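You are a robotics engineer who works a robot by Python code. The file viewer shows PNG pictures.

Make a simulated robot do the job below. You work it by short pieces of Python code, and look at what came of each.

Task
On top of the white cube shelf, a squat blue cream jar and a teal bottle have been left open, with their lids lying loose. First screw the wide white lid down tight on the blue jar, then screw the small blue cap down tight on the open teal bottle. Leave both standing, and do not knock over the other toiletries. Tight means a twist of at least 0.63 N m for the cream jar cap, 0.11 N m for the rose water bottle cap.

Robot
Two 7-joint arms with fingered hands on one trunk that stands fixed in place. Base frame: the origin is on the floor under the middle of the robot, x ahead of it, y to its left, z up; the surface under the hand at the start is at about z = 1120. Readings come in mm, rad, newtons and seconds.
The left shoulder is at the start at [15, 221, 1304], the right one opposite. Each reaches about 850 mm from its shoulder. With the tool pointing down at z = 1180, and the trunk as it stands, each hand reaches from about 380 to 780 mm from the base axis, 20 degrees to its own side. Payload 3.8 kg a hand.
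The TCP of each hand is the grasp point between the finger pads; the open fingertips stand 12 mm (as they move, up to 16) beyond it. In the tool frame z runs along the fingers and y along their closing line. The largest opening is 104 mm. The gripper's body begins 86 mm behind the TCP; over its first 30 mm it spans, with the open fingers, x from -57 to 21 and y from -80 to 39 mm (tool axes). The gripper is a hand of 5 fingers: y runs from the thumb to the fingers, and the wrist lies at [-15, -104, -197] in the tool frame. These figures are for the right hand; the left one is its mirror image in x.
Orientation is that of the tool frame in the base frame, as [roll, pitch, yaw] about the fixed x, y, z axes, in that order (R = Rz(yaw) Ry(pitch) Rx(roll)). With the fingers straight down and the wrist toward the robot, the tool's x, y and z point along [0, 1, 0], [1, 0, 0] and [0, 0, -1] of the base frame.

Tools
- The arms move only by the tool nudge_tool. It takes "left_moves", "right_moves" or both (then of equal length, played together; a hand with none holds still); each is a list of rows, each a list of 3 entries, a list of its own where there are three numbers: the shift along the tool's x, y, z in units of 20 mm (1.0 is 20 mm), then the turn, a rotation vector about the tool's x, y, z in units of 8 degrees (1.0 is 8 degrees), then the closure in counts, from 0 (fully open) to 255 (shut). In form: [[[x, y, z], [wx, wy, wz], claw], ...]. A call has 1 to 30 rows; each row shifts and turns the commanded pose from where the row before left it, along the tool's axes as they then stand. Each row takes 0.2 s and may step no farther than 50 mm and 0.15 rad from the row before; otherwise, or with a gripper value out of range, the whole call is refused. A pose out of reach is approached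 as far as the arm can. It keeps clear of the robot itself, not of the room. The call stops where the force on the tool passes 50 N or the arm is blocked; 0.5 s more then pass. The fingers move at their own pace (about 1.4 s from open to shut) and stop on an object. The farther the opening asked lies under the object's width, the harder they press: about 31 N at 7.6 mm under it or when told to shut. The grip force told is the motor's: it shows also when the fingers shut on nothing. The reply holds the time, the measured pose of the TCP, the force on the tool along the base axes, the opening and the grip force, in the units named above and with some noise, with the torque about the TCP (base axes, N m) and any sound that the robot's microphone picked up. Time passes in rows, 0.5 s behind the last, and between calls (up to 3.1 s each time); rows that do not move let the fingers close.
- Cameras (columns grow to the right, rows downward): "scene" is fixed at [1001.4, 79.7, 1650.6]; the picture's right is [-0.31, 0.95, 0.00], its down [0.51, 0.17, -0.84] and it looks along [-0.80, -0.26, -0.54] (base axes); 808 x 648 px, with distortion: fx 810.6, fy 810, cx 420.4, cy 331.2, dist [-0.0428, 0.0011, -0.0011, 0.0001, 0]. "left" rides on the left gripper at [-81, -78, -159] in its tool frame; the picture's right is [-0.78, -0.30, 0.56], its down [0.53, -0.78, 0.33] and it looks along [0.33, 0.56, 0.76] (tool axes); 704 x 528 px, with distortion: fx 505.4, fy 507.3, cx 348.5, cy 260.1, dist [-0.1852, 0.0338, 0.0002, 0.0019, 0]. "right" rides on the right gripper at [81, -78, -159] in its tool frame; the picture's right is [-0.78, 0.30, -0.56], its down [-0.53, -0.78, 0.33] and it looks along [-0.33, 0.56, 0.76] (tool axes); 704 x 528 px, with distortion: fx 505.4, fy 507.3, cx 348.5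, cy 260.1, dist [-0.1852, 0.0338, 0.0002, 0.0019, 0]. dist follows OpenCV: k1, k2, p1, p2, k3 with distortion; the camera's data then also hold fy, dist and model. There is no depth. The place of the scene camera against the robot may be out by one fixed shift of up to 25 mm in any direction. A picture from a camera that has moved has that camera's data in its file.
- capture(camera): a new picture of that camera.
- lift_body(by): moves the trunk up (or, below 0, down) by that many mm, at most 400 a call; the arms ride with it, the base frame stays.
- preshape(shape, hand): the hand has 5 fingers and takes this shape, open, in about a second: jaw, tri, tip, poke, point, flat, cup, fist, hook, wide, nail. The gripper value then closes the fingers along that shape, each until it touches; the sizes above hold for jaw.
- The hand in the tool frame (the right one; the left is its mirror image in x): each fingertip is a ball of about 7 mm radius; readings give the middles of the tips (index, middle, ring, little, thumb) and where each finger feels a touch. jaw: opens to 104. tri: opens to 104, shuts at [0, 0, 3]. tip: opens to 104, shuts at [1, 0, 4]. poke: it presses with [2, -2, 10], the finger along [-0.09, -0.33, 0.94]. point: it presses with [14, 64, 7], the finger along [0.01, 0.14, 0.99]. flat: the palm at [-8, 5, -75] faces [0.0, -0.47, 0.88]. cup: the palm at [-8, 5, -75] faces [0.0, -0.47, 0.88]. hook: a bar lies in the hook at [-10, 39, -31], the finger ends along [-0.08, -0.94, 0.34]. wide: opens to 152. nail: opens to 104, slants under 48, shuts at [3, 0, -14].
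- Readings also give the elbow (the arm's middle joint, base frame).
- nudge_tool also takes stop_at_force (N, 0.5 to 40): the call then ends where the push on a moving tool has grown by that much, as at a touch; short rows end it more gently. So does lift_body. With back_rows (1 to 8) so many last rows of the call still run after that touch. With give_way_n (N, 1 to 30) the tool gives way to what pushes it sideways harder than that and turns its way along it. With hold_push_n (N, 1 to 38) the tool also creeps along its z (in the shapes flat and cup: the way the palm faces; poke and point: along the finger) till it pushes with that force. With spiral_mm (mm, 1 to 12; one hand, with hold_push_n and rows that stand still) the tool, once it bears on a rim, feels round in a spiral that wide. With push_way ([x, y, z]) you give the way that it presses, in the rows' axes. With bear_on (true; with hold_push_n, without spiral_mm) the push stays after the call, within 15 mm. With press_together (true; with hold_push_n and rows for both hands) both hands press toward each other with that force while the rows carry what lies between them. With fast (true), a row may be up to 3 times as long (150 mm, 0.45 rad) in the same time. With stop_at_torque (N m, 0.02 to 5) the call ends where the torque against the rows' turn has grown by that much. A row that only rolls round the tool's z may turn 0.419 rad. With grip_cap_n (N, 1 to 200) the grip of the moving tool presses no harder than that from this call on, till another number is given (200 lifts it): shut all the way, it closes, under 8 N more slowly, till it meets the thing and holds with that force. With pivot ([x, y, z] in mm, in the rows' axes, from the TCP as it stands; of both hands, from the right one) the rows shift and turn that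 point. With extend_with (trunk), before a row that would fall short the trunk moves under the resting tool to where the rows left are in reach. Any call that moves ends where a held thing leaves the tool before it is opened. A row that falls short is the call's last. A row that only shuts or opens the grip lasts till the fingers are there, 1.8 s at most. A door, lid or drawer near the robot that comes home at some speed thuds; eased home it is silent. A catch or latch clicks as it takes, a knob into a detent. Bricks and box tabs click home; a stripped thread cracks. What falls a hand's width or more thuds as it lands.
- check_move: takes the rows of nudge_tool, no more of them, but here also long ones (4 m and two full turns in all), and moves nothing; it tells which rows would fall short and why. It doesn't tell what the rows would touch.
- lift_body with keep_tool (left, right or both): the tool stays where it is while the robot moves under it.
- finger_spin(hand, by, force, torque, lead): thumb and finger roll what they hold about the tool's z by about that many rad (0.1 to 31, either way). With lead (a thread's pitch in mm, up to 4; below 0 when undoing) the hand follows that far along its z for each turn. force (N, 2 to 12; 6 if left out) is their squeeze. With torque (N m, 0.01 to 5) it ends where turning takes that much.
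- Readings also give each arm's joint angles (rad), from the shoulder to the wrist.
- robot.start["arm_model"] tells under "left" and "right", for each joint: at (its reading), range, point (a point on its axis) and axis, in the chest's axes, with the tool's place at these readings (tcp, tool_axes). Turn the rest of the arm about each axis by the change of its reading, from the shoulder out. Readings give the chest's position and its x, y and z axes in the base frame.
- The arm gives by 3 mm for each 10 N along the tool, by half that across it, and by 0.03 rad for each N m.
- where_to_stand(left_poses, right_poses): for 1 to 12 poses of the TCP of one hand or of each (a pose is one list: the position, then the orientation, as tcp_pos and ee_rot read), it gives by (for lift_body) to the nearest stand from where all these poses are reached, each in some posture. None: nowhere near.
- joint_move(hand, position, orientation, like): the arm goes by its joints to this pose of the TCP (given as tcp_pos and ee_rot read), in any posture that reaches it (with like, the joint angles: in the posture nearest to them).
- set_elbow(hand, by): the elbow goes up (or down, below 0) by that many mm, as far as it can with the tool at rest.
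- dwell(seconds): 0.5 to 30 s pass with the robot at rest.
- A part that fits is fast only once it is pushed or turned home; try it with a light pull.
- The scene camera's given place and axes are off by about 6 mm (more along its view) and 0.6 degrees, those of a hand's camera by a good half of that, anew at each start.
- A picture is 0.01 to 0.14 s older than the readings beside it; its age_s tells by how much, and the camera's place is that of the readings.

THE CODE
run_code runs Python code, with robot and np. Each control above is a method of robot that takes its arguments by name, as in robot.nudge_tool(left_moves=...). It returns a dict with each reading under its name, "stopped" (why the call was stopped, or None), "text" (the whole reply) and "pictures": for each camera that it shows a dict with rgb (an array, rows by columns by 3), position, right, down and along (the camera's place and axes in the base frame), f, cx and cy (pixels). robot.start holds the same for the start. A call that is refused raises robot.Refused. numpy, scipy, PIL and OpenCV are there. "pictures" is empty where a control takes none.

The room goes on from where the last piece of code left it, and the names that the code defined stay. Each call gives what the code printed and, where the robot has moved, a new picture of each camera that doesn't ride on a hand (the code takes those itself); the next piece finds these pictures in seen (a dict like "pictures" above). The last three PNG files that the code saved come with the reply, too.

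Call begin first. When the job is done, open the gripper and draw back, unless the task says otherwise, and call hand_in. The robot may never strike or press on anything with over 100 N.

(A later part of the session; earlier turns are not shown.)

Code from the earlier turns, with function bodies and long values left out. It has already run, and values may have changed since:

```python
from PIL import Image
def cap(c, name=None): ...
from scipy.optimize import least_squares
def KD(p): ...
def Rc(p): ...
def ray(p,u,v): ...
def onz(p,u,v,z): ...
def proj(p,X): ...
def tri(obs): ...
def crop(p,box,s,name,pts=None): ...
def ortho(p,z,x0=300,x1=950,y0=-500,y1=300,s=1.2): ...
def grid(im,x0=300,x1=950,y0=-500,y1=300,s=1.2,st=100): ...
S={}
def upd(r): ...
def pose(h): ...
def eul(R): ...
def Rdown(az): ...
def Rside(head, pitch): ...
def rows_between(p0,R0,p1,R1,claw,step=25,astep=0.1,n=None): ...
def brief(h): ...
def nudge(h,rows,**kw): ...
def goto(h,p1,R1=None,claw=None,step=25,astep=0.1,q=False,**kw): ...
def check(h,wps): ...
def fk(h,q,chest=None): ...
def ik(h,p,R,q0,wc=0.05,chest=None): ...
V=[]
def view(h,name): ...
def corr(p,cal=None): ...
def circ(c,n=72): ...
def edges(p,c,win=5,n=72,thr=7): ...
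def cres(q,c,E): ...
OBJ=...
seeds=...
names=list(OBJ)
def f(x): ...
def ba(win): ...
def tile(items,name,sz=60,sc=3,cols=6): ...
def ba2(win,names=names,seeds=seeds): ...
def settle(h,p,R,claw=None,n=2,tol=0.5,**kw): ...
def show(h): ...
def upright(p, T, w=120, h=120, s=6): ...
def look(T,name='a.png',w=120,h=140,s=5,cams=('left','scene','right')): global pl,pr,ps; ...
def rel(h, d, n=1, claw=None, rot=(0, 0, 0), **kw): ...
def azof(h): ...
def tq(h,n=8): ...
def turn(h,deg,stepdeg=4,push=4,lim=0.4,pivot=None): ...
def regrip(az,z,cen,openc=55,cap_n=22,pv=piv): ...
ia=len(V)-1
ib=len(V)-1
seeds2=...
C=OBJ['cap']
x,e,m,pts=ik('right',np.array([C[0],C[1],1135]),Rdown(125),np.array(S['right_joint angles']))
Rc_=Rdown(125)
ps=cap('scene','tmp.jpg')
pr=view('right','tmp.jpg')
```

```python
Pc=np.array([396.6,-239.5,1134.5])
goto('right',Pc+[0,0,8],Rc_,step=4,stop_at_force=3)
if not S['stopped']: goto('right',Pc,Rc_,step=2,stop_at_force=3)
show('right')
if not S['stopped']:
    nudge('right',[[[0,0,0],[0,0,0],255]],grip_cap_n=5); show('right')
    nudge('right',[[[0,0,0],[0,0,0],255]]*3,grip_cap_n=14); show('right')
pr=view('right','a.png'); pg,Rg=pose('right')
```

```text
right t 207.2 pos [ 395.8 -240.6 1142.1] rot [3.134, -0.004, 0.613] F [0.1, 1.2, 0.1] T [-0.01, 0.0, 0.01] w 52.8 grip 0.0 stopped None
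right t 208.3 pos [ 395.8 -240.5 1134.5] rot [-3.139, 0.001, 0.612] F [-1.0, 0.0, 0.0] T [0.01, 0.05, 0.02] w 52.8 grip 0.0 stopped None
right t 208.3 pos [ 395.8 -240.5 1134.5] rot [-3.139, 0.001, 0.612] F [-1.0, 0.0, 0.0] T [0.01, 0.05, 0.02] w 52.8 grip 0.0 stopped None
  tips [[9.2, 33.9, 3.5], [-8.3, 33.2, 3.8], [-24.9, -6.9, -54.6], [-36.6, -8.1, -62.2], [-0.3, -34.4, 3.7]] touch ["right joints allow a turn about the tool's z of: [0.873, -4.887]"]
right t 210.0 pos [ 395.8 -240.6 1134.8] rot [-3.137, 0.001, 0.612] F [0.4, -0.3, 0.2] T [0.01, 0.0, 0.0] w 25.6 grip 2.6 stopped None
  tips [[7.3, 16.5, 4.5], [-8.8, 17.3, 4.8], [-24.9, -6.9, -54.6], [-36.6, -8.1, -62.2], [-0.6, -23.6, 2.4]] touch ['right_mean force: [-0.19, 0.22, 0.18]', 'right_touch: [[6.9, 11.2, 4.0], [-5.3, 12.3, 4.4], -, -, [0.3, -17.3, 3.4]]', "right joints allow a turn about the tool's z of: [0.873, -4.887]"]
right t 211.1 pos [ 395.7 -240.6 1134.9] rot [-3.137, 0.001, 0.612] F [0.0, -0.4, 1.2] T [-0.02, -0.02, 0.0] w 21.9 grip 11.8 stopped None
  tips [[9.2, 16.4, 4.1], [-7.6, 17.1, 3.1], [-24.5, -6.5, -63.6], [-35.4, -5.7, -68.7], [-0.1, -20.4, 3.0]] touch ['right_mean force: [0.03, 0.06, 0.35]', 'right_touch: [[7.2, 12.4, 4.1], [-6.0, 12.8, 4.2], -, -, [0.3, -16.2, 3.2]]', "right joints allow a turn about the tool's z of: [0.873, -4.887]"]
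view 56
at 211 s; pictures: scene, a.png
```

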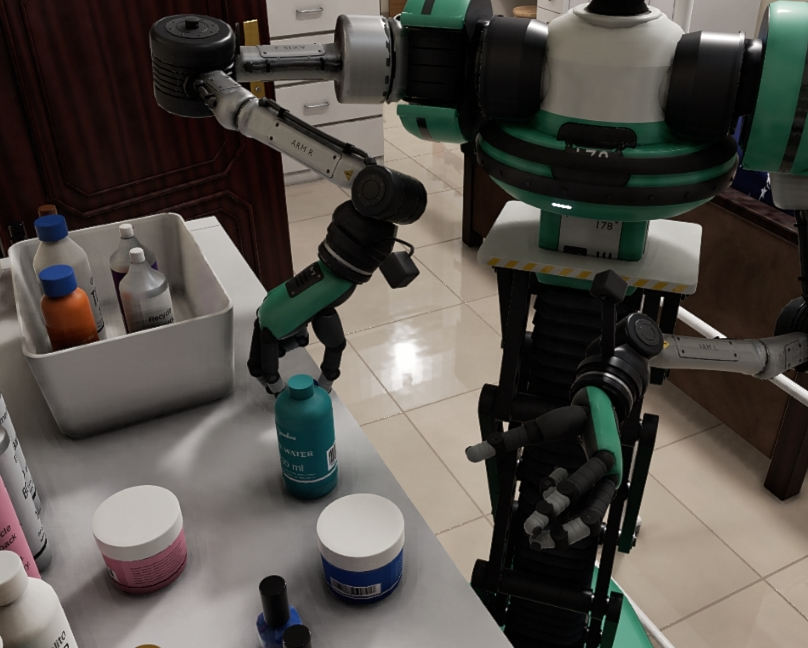

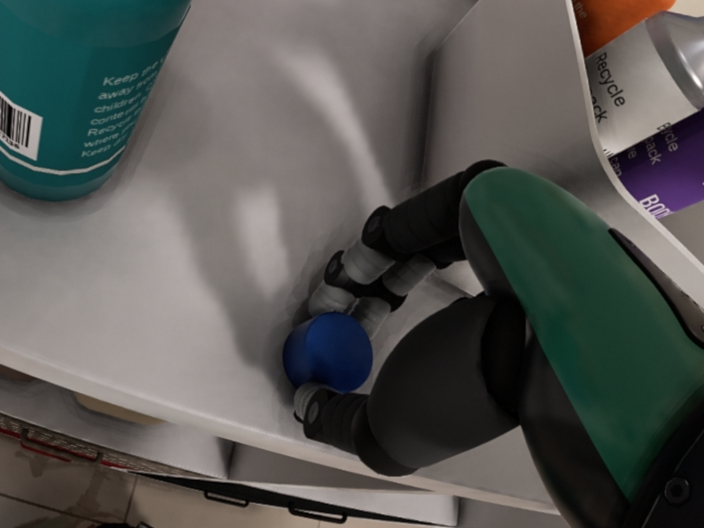

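```python
rel('right',[0,0,10],3); rel('right',[-6,6,60],6); rel('right',[0,0,95],6); show('right')
goto('right',[445,-225,1305],Rdown(200),step=12); show('right')
pr=view('right','a.png'); i_b0=len(V)-1
B=OBJ['bot'].copy()
Rb=Rside(-58,10); zb=np.array([np.cos(np.radians(-58)),np.sin(np.radians(-58)),0])
PB=np.r_[B[:2],1182]-Rb[:,2]*3
print(check('left',[([450,-30,1190],Rb),(PB-zb*100,Rb),(PB,Rb)])['text'])
x,e,m,pts=ik('left',PB,Rb,np.array(S['left_joint angles'])); print(x,e,m,pts)
```

```text
right t 215.6 pos [ 393.  -232.6 1300. ] rot [-3.137, 0.001, 0.612] F [-0.1, 1.8, -0.8] T [-0.01, -0.02, -0.03] w 22.2 grip 13.6 stopped None
  tips [[9.5, 16.0, 4.0], [-8.6, 17.0, 2.8], [-24.4, -4.2, -65.1], [-37.4, -5.6, -69.7], [0.1, -20.7, 3.0]] touch ['right_touch: [[7.1, 12.2, 4.4], [-6.5, 13.1, 2.8], -, -, [-0.4, -16.3, 2.3]]', "right joints allow a turn about the tool's z of: [1.396, -4.538]"]
right t 219.0 pos [ 445.4 -226.2 1305.1] rot [-3.139, -0.001, 1.913] F [0.4, 0.0, -0.2] T [0.0, -0.02, -0.03] w 22.3 grip 13.6 stopped None
right t 219.0 pos [ 445.4 -226.2 1305.1] rot [-3.139, -0.001, 1.913] F [0.4, 0.0, -0.2] T [0.0, -0.02, -0.03] w 22.3 grip 13.6 stopped None
  tips [[9.5, 16.0, 4.0], [-8.6, 17.0, 2.8], [-24.4, -4.2, -65.1], [-37.4, -5.6, -69.7], [0.1, -20.7, 3.0]] touch ['right_touch: [[6.7, 11.8, 3.7], [-7.3, 11.2, 2.8], -, -, [0.7, -15.6, 3.7]]', "right joints allow a turn about the tool's z of: [2.793, -3.142]"]
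view 57
every row is in reach
left fingertips at the last pose, as now bent (base frame): [[555.0, -157.0, 1190.0], [555.0, -152.0, 1175.0], [471.0, -132.0, 1168.0], [465.0, -126.0, 1158.0], [465.0, -209.0, 1183.0]]
[ 0.361 -0.03  -0.896  1.686 -0.662 -0.777  2.336] 0.00391131374415877 0.3714138002766006 [[   8.9    153.1   1380.299]
 [   8.9    222.2   1380.306]
 [  39.794  219.549 1298.384]
 [ 128.89   190.417 1114.368]
 [ 197.016  105.763 1124.296]
 [ 315.552  -66.42  1202.002]
 [ 366.537  -85.56  1194.368]]
at 219 s; pictures: scene, a.png
```

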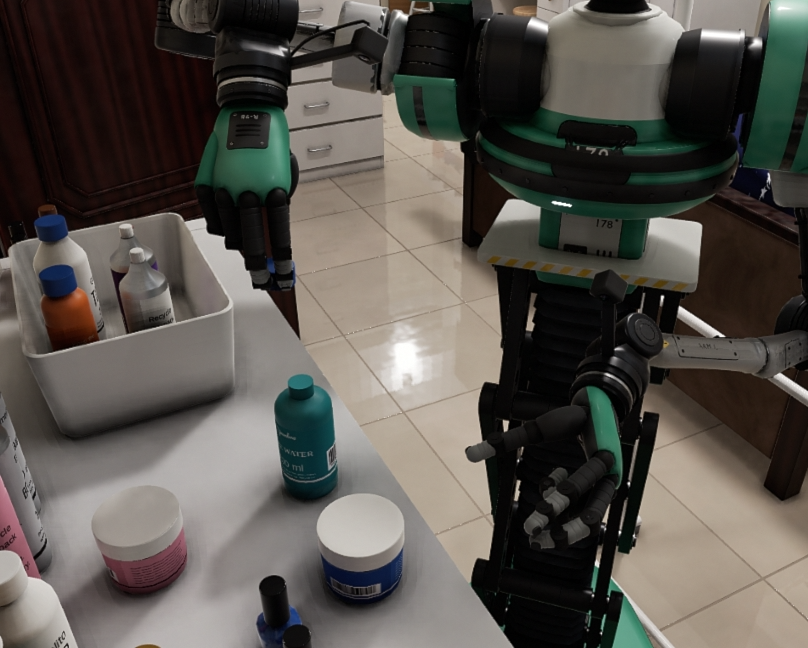

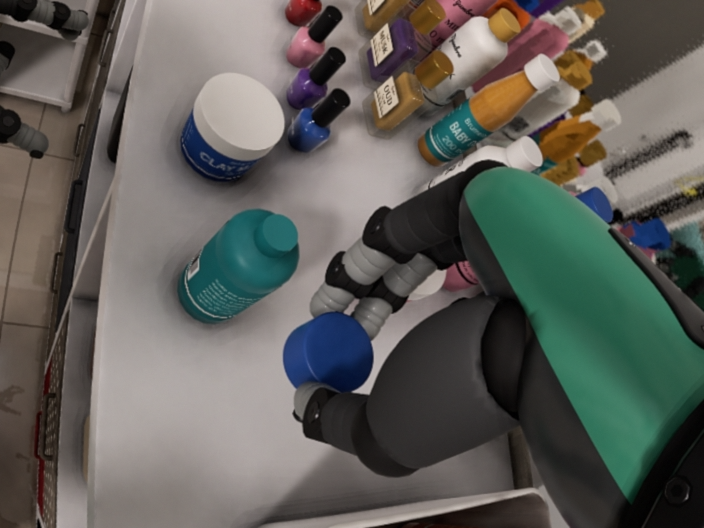

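```python
goto('left',[455,-25,1185],Rb,claw=45,step=12)
goto('left',PB-zb*85,Rb,step=10)
pl=view('left','a.png')
goto('left',PB-zb*30,Rb,step=5,stop_at_force=2.5)
if not S['stopped']: goto('left',PB,Rb,step=3,stop_at_force=2.5)
show('left'); print(PB, (np.r_[B[:2],1182]-pose('left')[0])@pose('left')[1])
look([B[0],B[1],1190],'b.png',120,160,4)
Image.fromarray(pr['rgb']).save('c.png'); pr_b0,ps_b0,pl_b0=pr,ps,pl
```

```text
left t 220.6 pos [ 455.1  -27.3 1185.3] rot [-3.13, 1.395, 2.143] F [0.6, -0.5, 0.2] T [-0.02, -0.01, 0.04] w 85.1 grip 0.0 stopped None
left t 222.6 pos [ 464.9 -105.9 1183.9] rot [-3.13, 1.395, 2.143] F [-0.7, 0.1, 0.9] T [-0.01, 0.02, 0.02] w 85.2 grip 0.0 stopped None
view 58
left t 225.4 pos [ 491.  -150.1 1180.8] rot [3.137, 1.392, 2.121] F [0.8, -0.2, -0.8] T [0.01, -0.01, 0.01] w 85.2 grip 0.1 stopped None
left t 228.2 pos [ 509.1 -178.7 1182.5] rot [-3.121, 1.404, 2.145] F [0.6, 0.6, -0.4] T [-0.01, 0.0, -0.02] w 85.2 grip 0.0 stopped None
left t 228.2 pos [ 509.1 -178.7 1182.5] rot [-3.121, 1.404, 2.145] F [0.6, 0.6, -0.4] T [-0.01, 0.0, -0.02] w 85.2 grip 0.0 stopped None
  tips [[-8.3, 50.0, 3.8], [8.7, 50.0, 4.1], [23.5, -7.0, -55.9], [36.4, -8.8, -61.6], [-0.1, -50.7, 2.7]] touch ["left joints allow a turn about the tool's z of: [6.283, -0.524]"]
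[ 508.462 -178.057 1182.521] [ 0.15  -0.189  2.126]
view 59
view 60
at 228 s; pictures: scene, a.png, b.png, c.png
```

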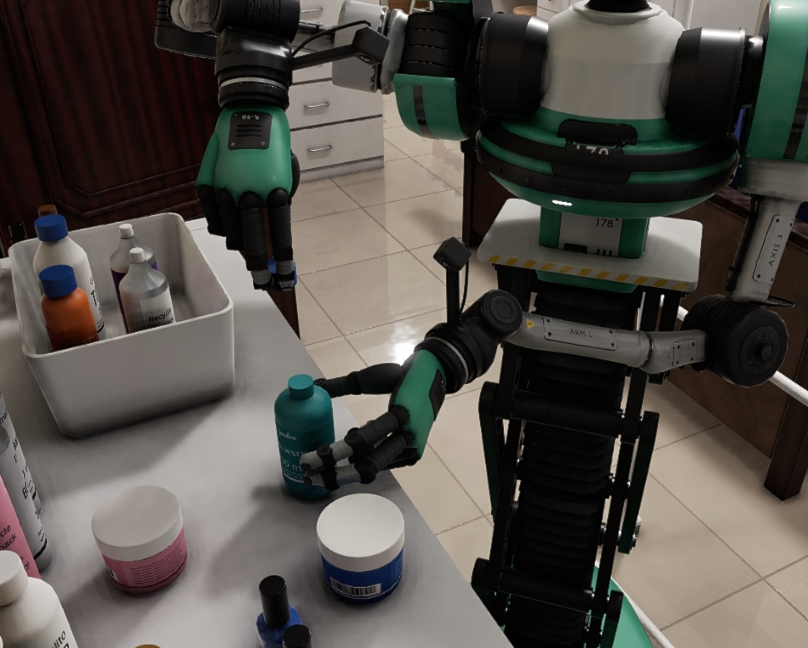

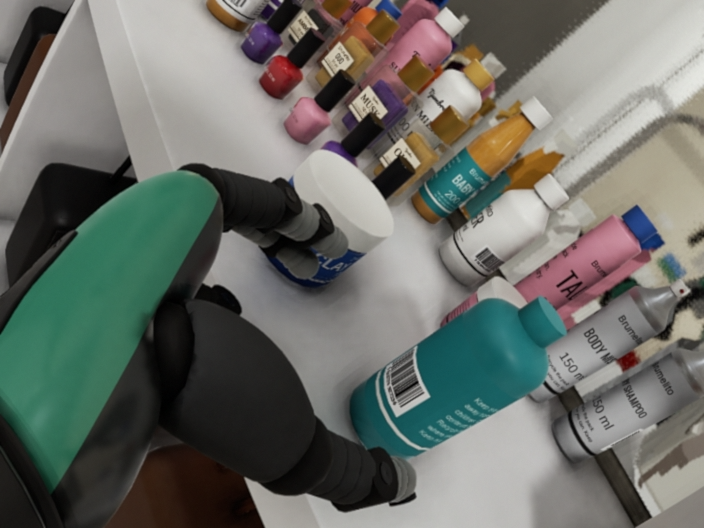

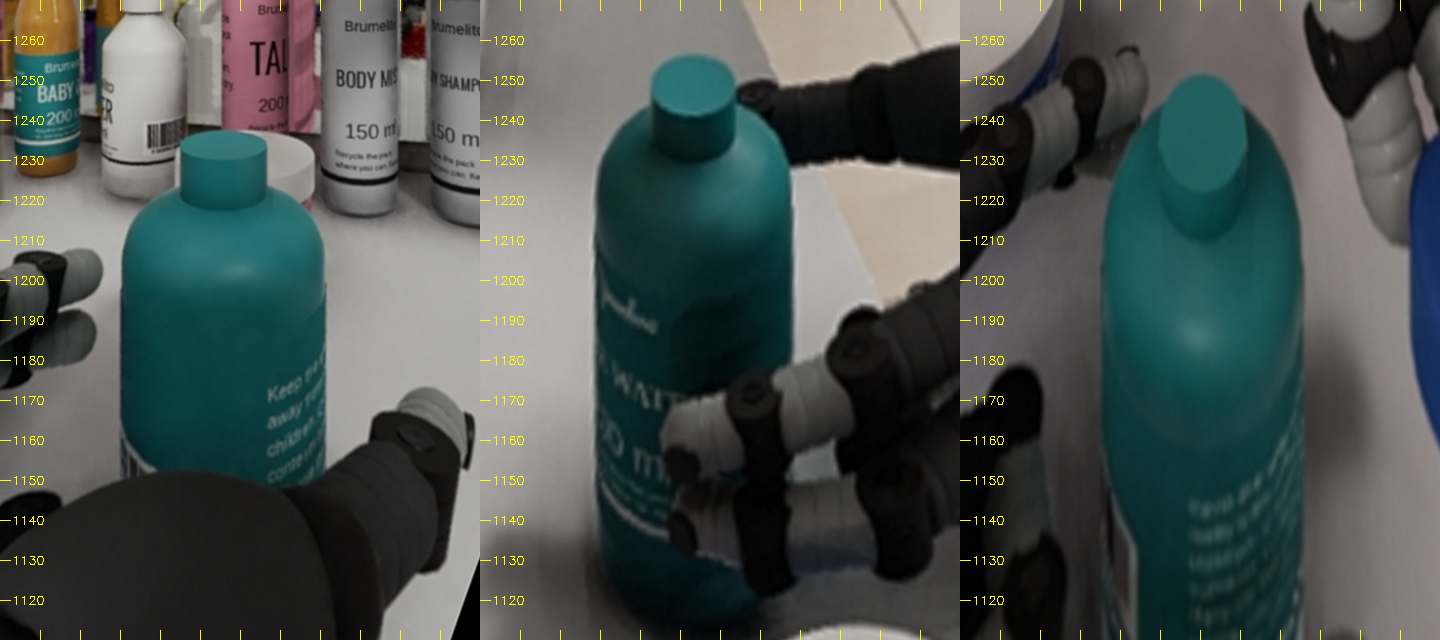

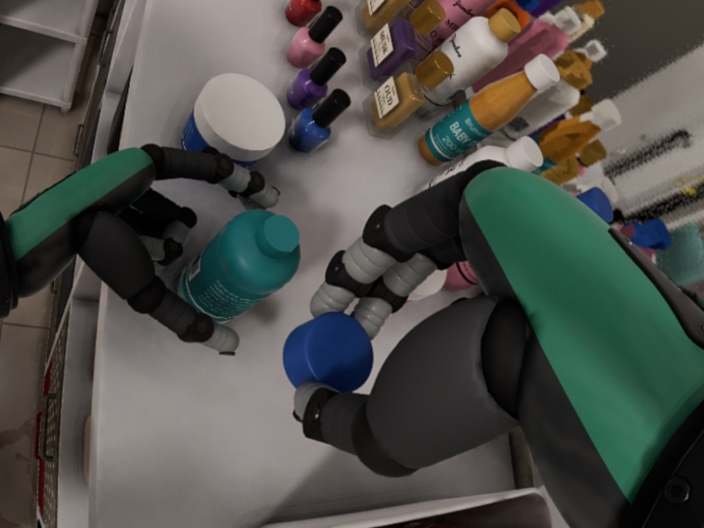

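```python
nudge('left',[[[0,0,0],[0,0,0],105]],grip_cap_n=4); show('left')
nudge('left',[[[0,0,0],[0,0,0],255]],grip_cap_n=4); show('left')
nudge('left',[[[0,0,0],[0,0,0],255]]*4,grip_cap_n=15); show('left')
look([B[0],B[1],1190],'b.png',120,160,4)
Image.fromarray(np.hstack([upright(p,[B[0],B[1],1190],120,160,4)[0] for p in(pl_b0,ps_b0,pr_b0)])).save('a.png')
def fitc(p,c0,fixz=True,win=4):
    c=np.array(c0,float)
    for w in (win,3,2):
        E=edges(p,c,w); q=corr(p)
        s=least_squares(lambda x:cres(q,np.r_[x[:2],c[2],x[2]],E),np.r_[c[:2],c[3]],loss='soft_l1',f_scale=0.4)
        c[:2]=s.x[:2]; c[3]=s.x[2]
    return c
print(fitc(pr_b0,B),fitc(pr,B),fitc(V[i_b0],B))
```

```text
left t 229.7 pos [ 509.4 -178.9 1182.9] rot [-3.121, 1.404, 2.145] F [-0.2, -0.5, -0.8] T [0.01, 0.02, -0.01] w 59.4 grip 0.1 stopped None
  tips [[-9.0, 36.5, 4.0], [9.0, 37.2, 4.0], [24.5, -7.2, -55.3], [36.4, -8.8, -61.6], [-0.4, -36.5, 3.9]] touch ['left_mean force: [0.15, -0.02, -0.2]', "left joints allow a turn about the tool's z of: [6.283, -0.524]"]
left t 231.0 pos [ 509.2 -179.2 1182.9] rot [-3.121, 1.404, 2.145] F [-0.8, 0.1, -0.4] T [0.02, 0.0, -0.01] w 45.8 grip 3.5 stopped None
  tips [[-8.9, 28.6, 4.1], [9.0, 30.3, 3.9], [25.3, -7.0, -57.9], [35.4, -7.1, -64.2], [-0.4, -30.9, 2.5]] touch ['left_mean force: [0.01, -0.1, -0.05]', 'left_touch: [[-9.5, 24.4, 3.5], [9.2, 23.6, 2.9], -, -, [-0.1, -25.7, 3.2]]', "left joints allow a turn about the tool's z of: [6.283, -0.524]"]
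left t 232.0 pos [ 509.  -179.5 1183.2] rot [-3.124, 1.403, 2.15] F [-1.1, -0.2, 0.5] T [-0.02, 0.02, 0.0] w 43.6 grip 15.0 stopped None
  tips [[-9.3, 27.6, 4.0], [9.5, 28.7, 4.8], [25.4, -5.7, -65.4], [37.2, -5.9, -69.8], [0.0, -31.1, 3.3]] touch ['left_mean force: [-0.11, -0.16, -0.05]', 'left_touch: [[-8.7, 23.3, 2.7], [9.3, 23.3, 2.8], -, -, [0.4, -25.7, 1.8]]', "left joints allow a turn about the tool's z of: [6.283, -0.524]"]
view 61
view 62
[ 510.603 -181.12  1236.931   10.853] [ 510.458 -180.314 1236.931   10.842] [ 510.01  -181.207 1236.931   10.855]
at 232 s; pictures: scene, b.png, a.png
```

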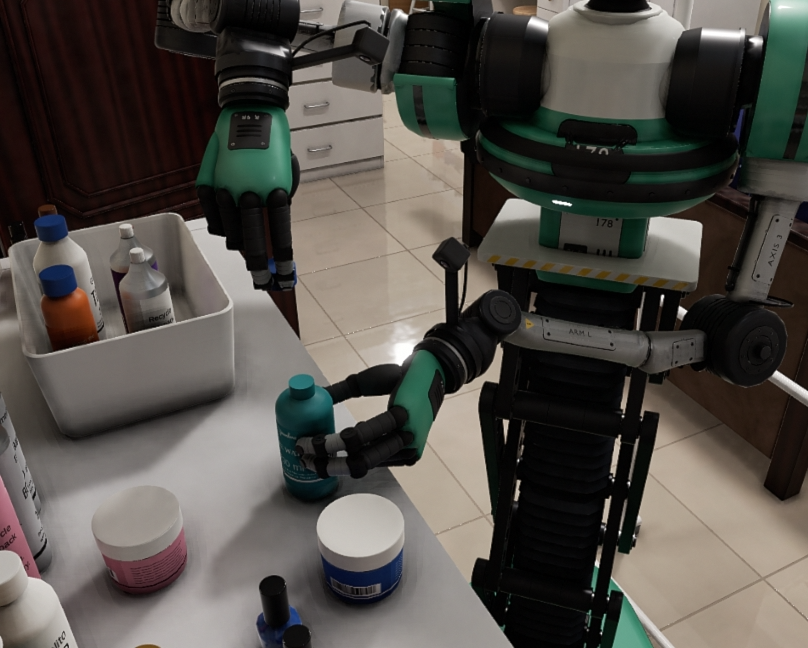

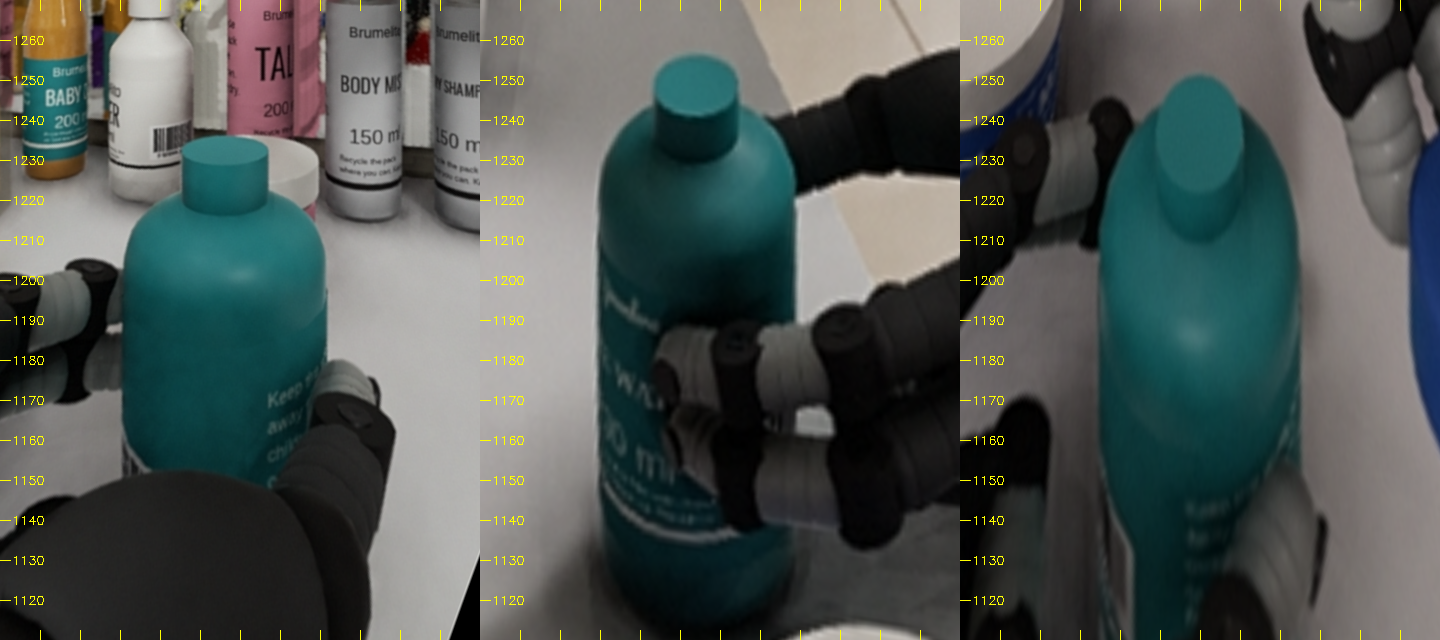

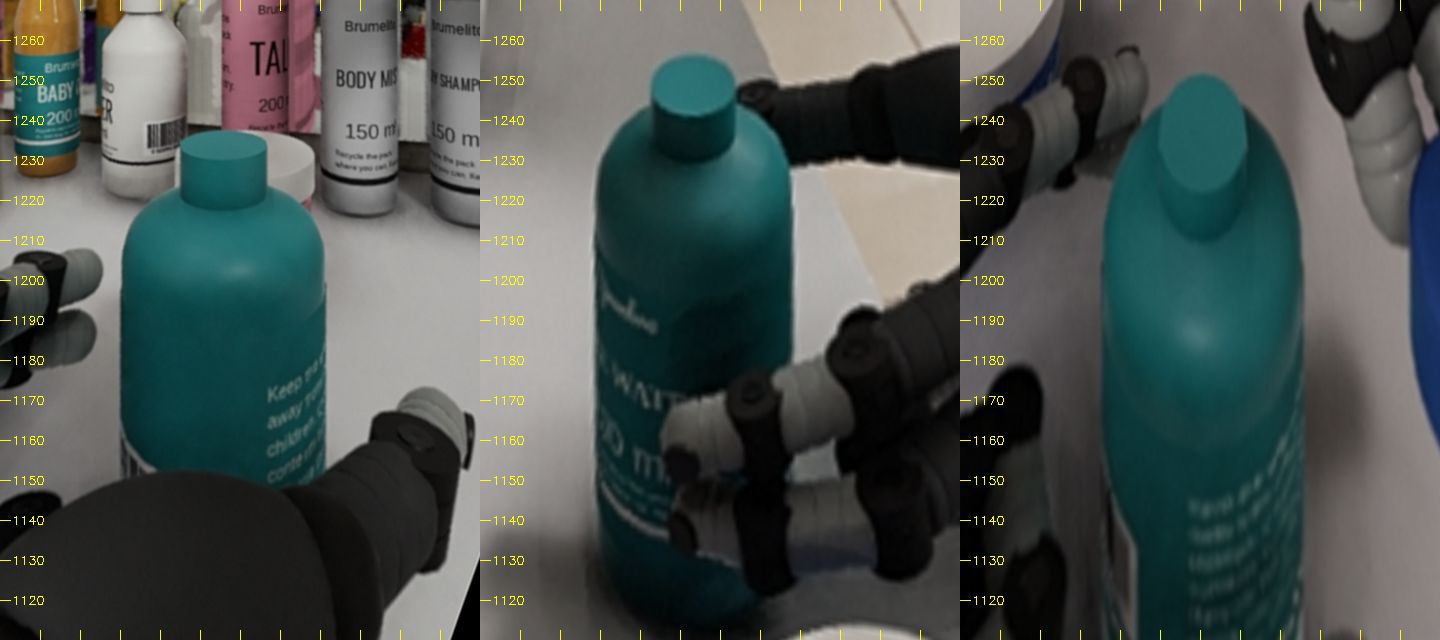

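```python
BC=np.array([510.2,-179.9]); pv2=np.array([0.3,-1.0,0])
R=Rdown(235); P=np.r_[BC,1256]-R@pv2
goto('right',P+[0,0,35],R,step=10); goto('right',P+[0,0,8],R,step=5,stop_at_force=2.5); goto('right',P,R,step=2,stop_at_force=2.5); show('right'); print(P)
look([BC[0],BC[1],1238],'a.png',70,80,8)
```

```text
right t 234.2 pos [ 512.6 -179.6 1292.4] rot [3.139, 0.001, 2.533] F [-0.5, -0.6, 0.1] T [0.0, 0.03, 0.01] w 22.6 grip 13.8 stopped None
right t 235.9 pos [ 507.6 -180.5 1264.7] rot [3.141, 0.003, 2.534] F [0.1, -0.6, -0.3] T [0.0, 0.05, 0.0] w 22.6 grip 13.7 stopped None
right t 237.2 pos [ 512.9 -177.8 1254.6] rot [-3.136, -0.006, 2.532] F [0.7, -0.7, 0.3] T [0.02, 0.03, 0.01] w 22.6 grip 14.2 stopped None
right t 237.2 pos [ 512.9 -177.8 1254.6] rot [-3.136, -0.006, 2.532] F [0.7, -0.7, 0.3] T [0.02, 0.03, 0.01] w 22.6 grip 14.2 stopped None
  tips [[9.5, 16.0, 4.0], [-8.6, 17.0, 2.8], [-24.4, -4.2, -65.1], [-37.4, -5.6, -69.7], [0.1, -20.7, 3.0]] touch ['right_touch: [[6.6, 12.1, 3.8], [-6.8, 12.6, 3.5], -, -, [0.3, -15.6, 3.4]]', "right joints allow a turn about the tool's z of: [3.491, -1.571]"]
[ 511.019 -179.253 1256.   ]
view 63
view 64
at 237 s; pictures: scene, a.png
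```

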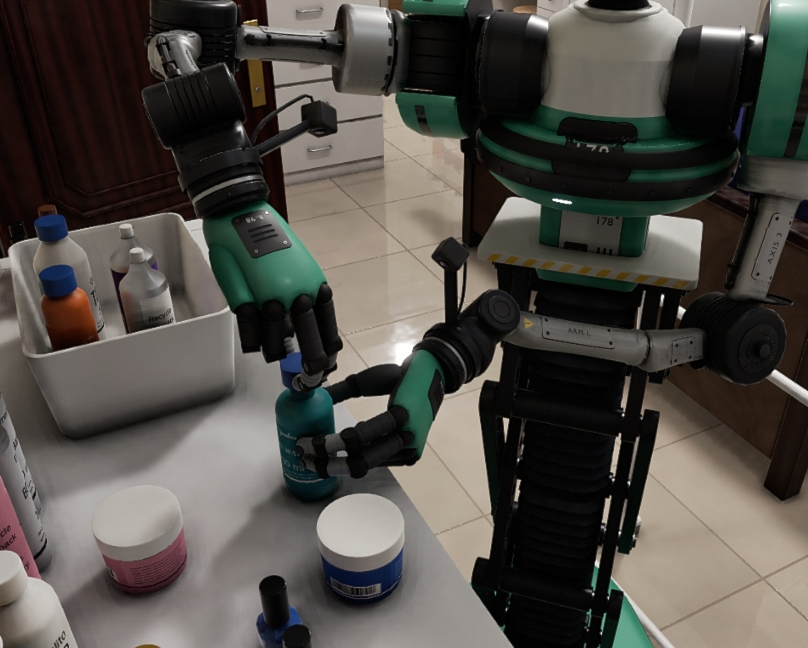

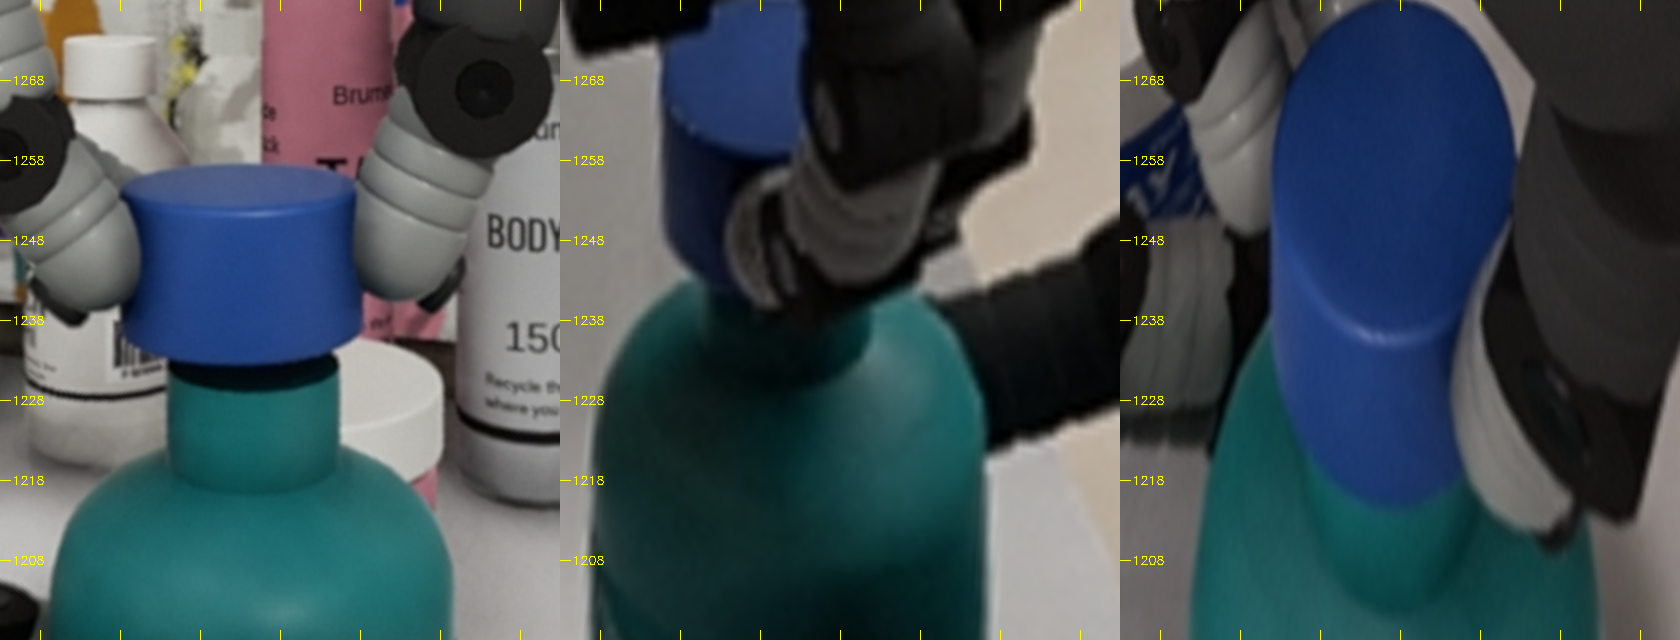

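```python
print('tilt now',pose('right')[1][:,2],'at pick',Rg[:,2])
rel('right',[-1.7,-0.8,0],2,rot=0.6*np.array([0.88,-0.48,0])); show('right'); print(pose('right')[1][:,2])
look([BC[0],BC[1],1238],'a.png',70,80,8)
```

```text
tilt now [-0.008 -0.001 -1.   ] at pick [-0.003  0.003 -1.   ]
right t 238.1 pos [ 510.8 -178.6 1256. ] rot [3.128, -0.003, 2.533] F [0.8, 0.5, -1.5] T [0.0, 0.01, -0.02] w 22.6 grip 14.0 stopped None
  tips [[9.5, 16.0, 4.0], [-8.6, 17.0, 2.8], [-24.4, -4.2, -65.1], [-37.4, -5.6, -69.7], [0.1, -20.7, 3.0]] touch ['right_touch: [[7.2, 12.2, 3.5], [-6.1, 12.7, 3.5], -, -, [-0.2, -15.9, 3.0]]', "right joints allow a turn about the tool's z of: [3.491, -1.745]"]
[ 0.005  0.013 -1.   ]
view 65
view 66
at 238 s; pictures: scene, a.png
```

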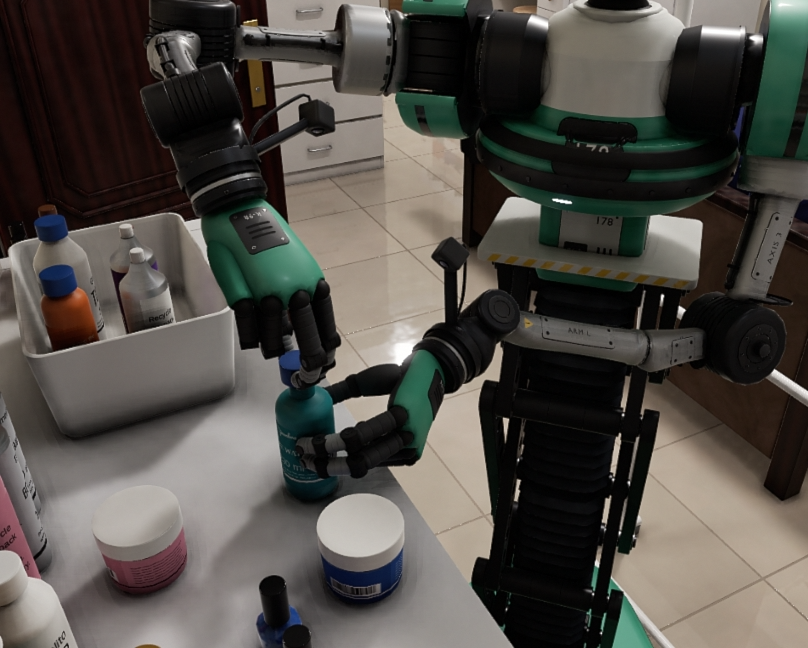

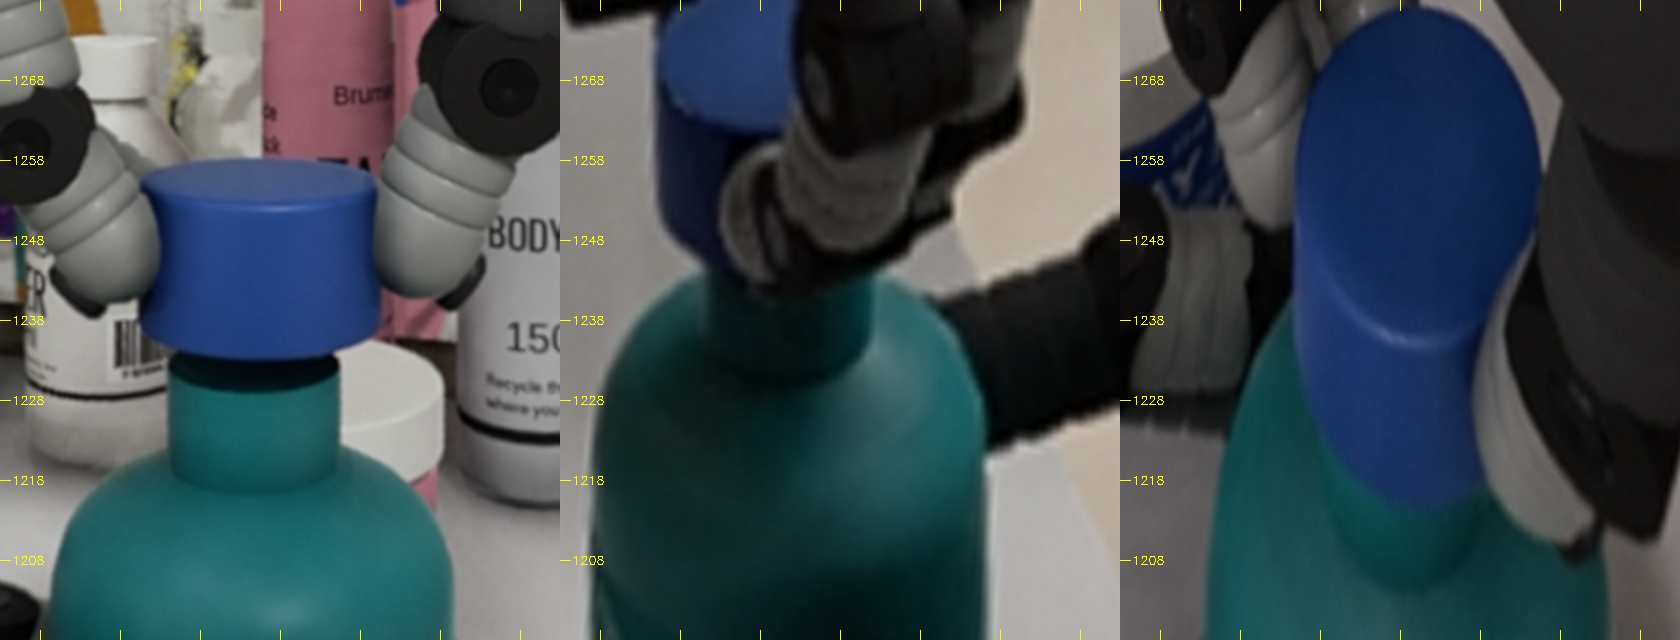

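```python
rel('right',[0,0.9,-2],2,stop_at_force=3); brief('right')
look([BC[0],BC[1],1238],'a.png',70,80,8)
rel('right',[0,0,-16],16,stop_at_force=3); show('right'); brief('left')
look([BC[0],BC[1],1238],'b.png',70,80,8)
```

```text
right t 238.9 pos [ 510.3 -179.4 1254. ] rot [3.128, -0.003, 2.533] F [0.0, 0.5, -0.6] T [0.0, -0.02, 0.0] w 22.6 grip 13.6 stopped None
view 67
view 68
   ! stopped in row 15 (right hand): the force on the tool changed by as much as was asked; the commanded pose now lies on the row's line, as far along as the tool got
right t 242.5 pos [ 510.6 -178.5 1242.6] rot [3.13, -0.003, 2.533] F [-0.1, 0.3, 1.5] T [-0.01, 0.0, -0.02] w 22.7 grip 14.1 stopped stopped in row 15 (right hand): the force on the tool changed by as much as was asked; the commanded pose now lies on the row's line, as far along as the tool got
  tips [[9.5, 16.0, 4.0], [-8.6, 17.0, 2.8], [-24.4, -4.2, -65.1], [-37.4, -5.6, -69.7], [0.1, -20.7, 3.0]] touch ['right_touch: [[6.7, 12.1, 3.9], [-6.6, 13.1, 3.5], -, -, [-0.3, -15.5, 3.2]]', "right joints allow a turn about the tool's z of: [3.491, -1.745]"]
left t 242.5 pos [ 509.  -179.4 1183.2] rot [-3.124, 1.403, 2.15] F [0.4, -0.9, -1.6] T [-0.03, -0.01, 0.01] w 43.2 grip 14.8 stopped stopped in row 15 (right hand): the force on the tool changed by as much as was asked; the commanded pose now lies on the row's line, as far along as the tool got
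view 69
view 70
at 242 s; pictures: scene, a.png, b.png
```

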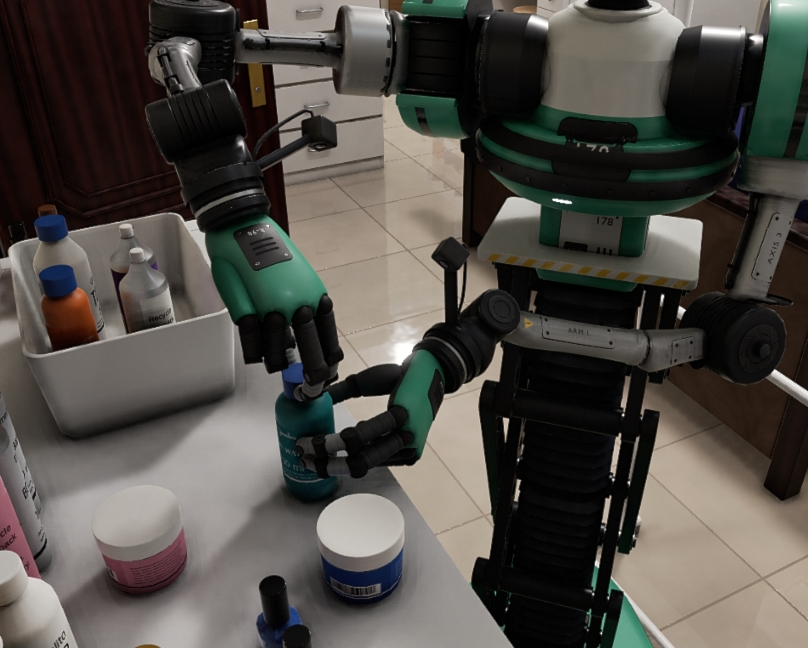

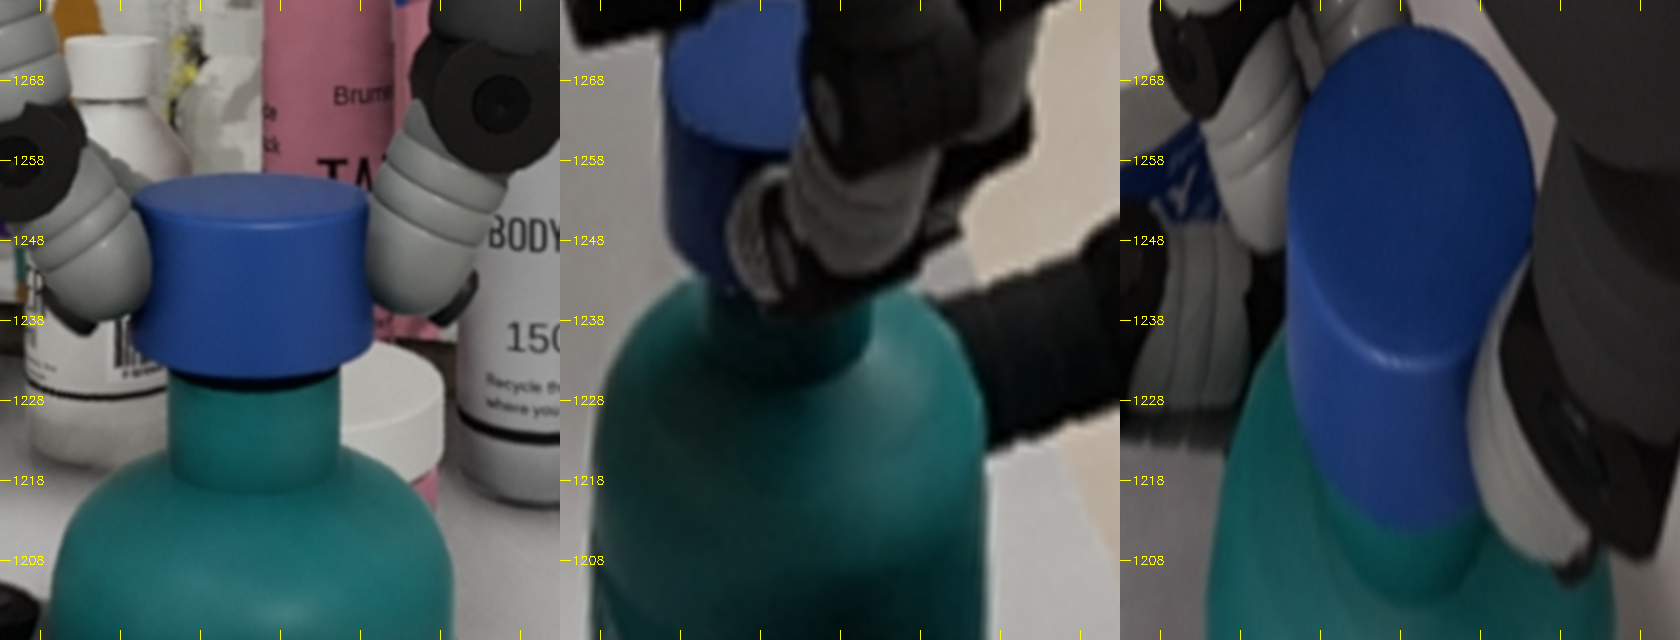

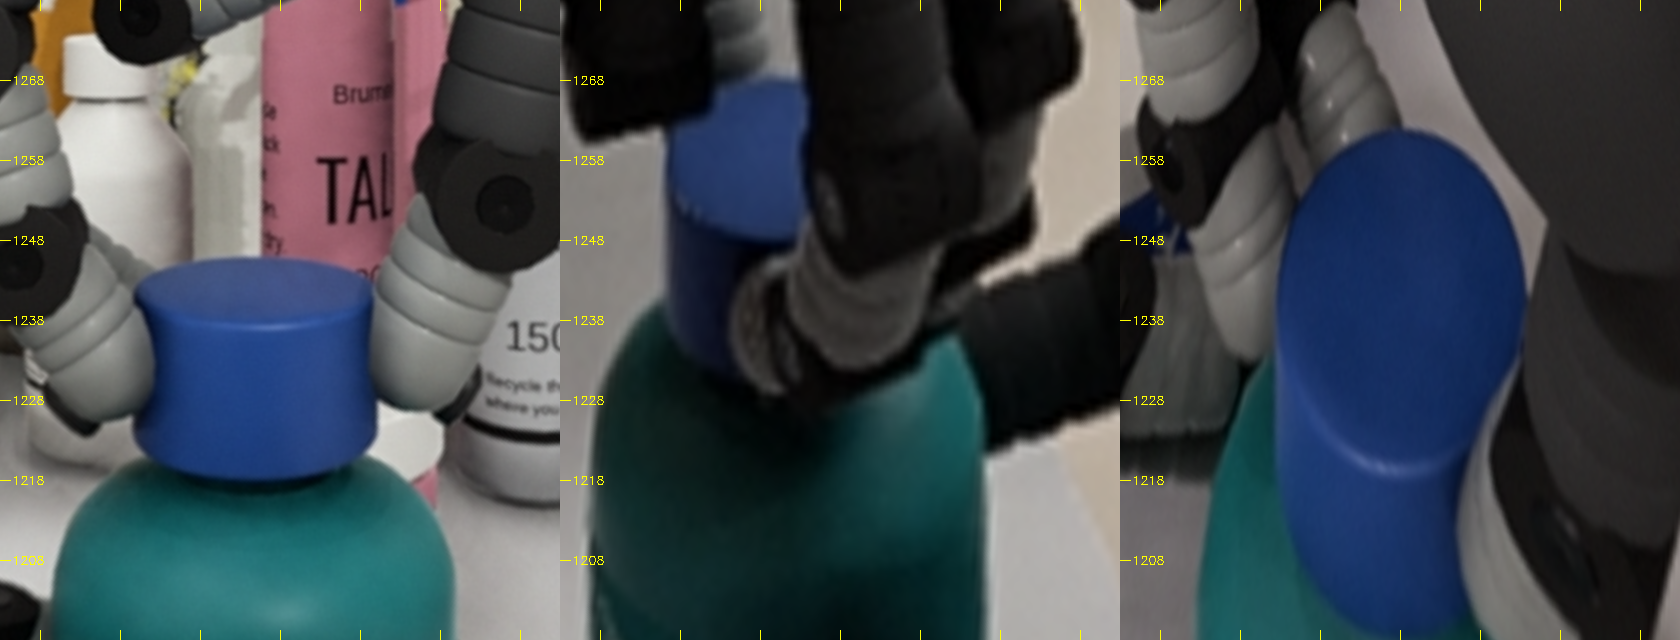

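```python
def turnv(deg,stepdeg=3,push=2.5,lim=0.08,pivot=pv2):
    n=int(np.ceil(abs(deg)/stepdeg)); a0=azof('right')
    ax=pose('right')[1].T@np.array([0,0,-1.])
    kw=dict(pivot=list(map(float,pivot)))
    if lim: kw['stop_at_torque']=lim
    if push: kw['hold_push_n']=push
    r=nudge('right',[[[0,0,0],(ax*deg/n/8).tolist(),255]]*n,**kw)
    d=a0-azof('right'); print('turned',round(d,1),'az',round(azof('right'),1),S['right_tcp_pos'],'F',S['right_ft_force'],'T',S['right_ft_torque'],'Tl',S['left_ft_torque'][2],S['stopped']); return d
tq('right',6)
tot2=0
for j in range(3):
    tot2+=turnv(24)
    T,F=tq('right',4)
    if S['stopped'] or T[1][2]>0.07: break
print(tot2); show('right')
look([BC[0],BC[1],1232],'a.png',70,80,8)
```

```text
mean T left [-0.008  0.005  0.007] right [-0.005  0.008  0.008]  F left [0.733 0.15  0.333] right [-0.167 -0.117  1.267]
turned 24.1 az 211.1 [510.8, -178.7, 1242.3] F [-0.6, -0.2, 1.6] T [-0.02, -0.05, 0.0] Tl 0.0 None
  mean T left [-0.018  0.005 -0.013] right [-0.007 -0.013  0.02 ]  F left [ 0.125 -0.075  0.3  ] right [0.   0.3  0.45]
turned 24.1 az 186.9 [509.8, -179.0, 1240.7] F [-0.6, 0.6, 1.4] T [0.0, 0.02, 0.08] Tl -0.05 None
  mean T left [ 0.01  -0.007  0.01 ] right [ 0.003  0.013 -0.033]  F left [0.25 0.2  1.05] right [-0.125  0.05   1.25 ]
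turned 23.8 az 163.1 [509.9, -179.1, 1240.5] F [0.8, -0.1, 2.4] T [0.01, 0.0, 0.04] Tl -0.04 None
  mean T left [ 0.005 -0.015 -0.01 ] right [ 0.005 -0.03   0.028]  F left [0.425 0.    1.25 ] right [-0.15  -0.925  2.9  ]
71.96435858869486
right t 257.8 pos [ 509.7 -179.4 1240.5] rot [3.132, -0.006, 1.271] F [0.0, -0.6, 2.3] T [0.03, 0.0, 0.05] w 21.5 grip 14.4 stopped None
  tips [[9.3, 16.1, 3.5], [-7.7, 17.9, 4.1], [-24.4, -4.2, -65.1], [-37.4, -5.6, -69.7], [-0.1, -20.8, 2.4]] touch ['right_mean force: [-0.35, -0.83, 3.27]', 'right_touch: [[6.7, 11.6, 4.5], [-6.7, 13.2, 4.6], -, -, [0.4, -15.2, 2.4]]']
view 71
view 72
at 258 s; pictures: scene, a.png
```

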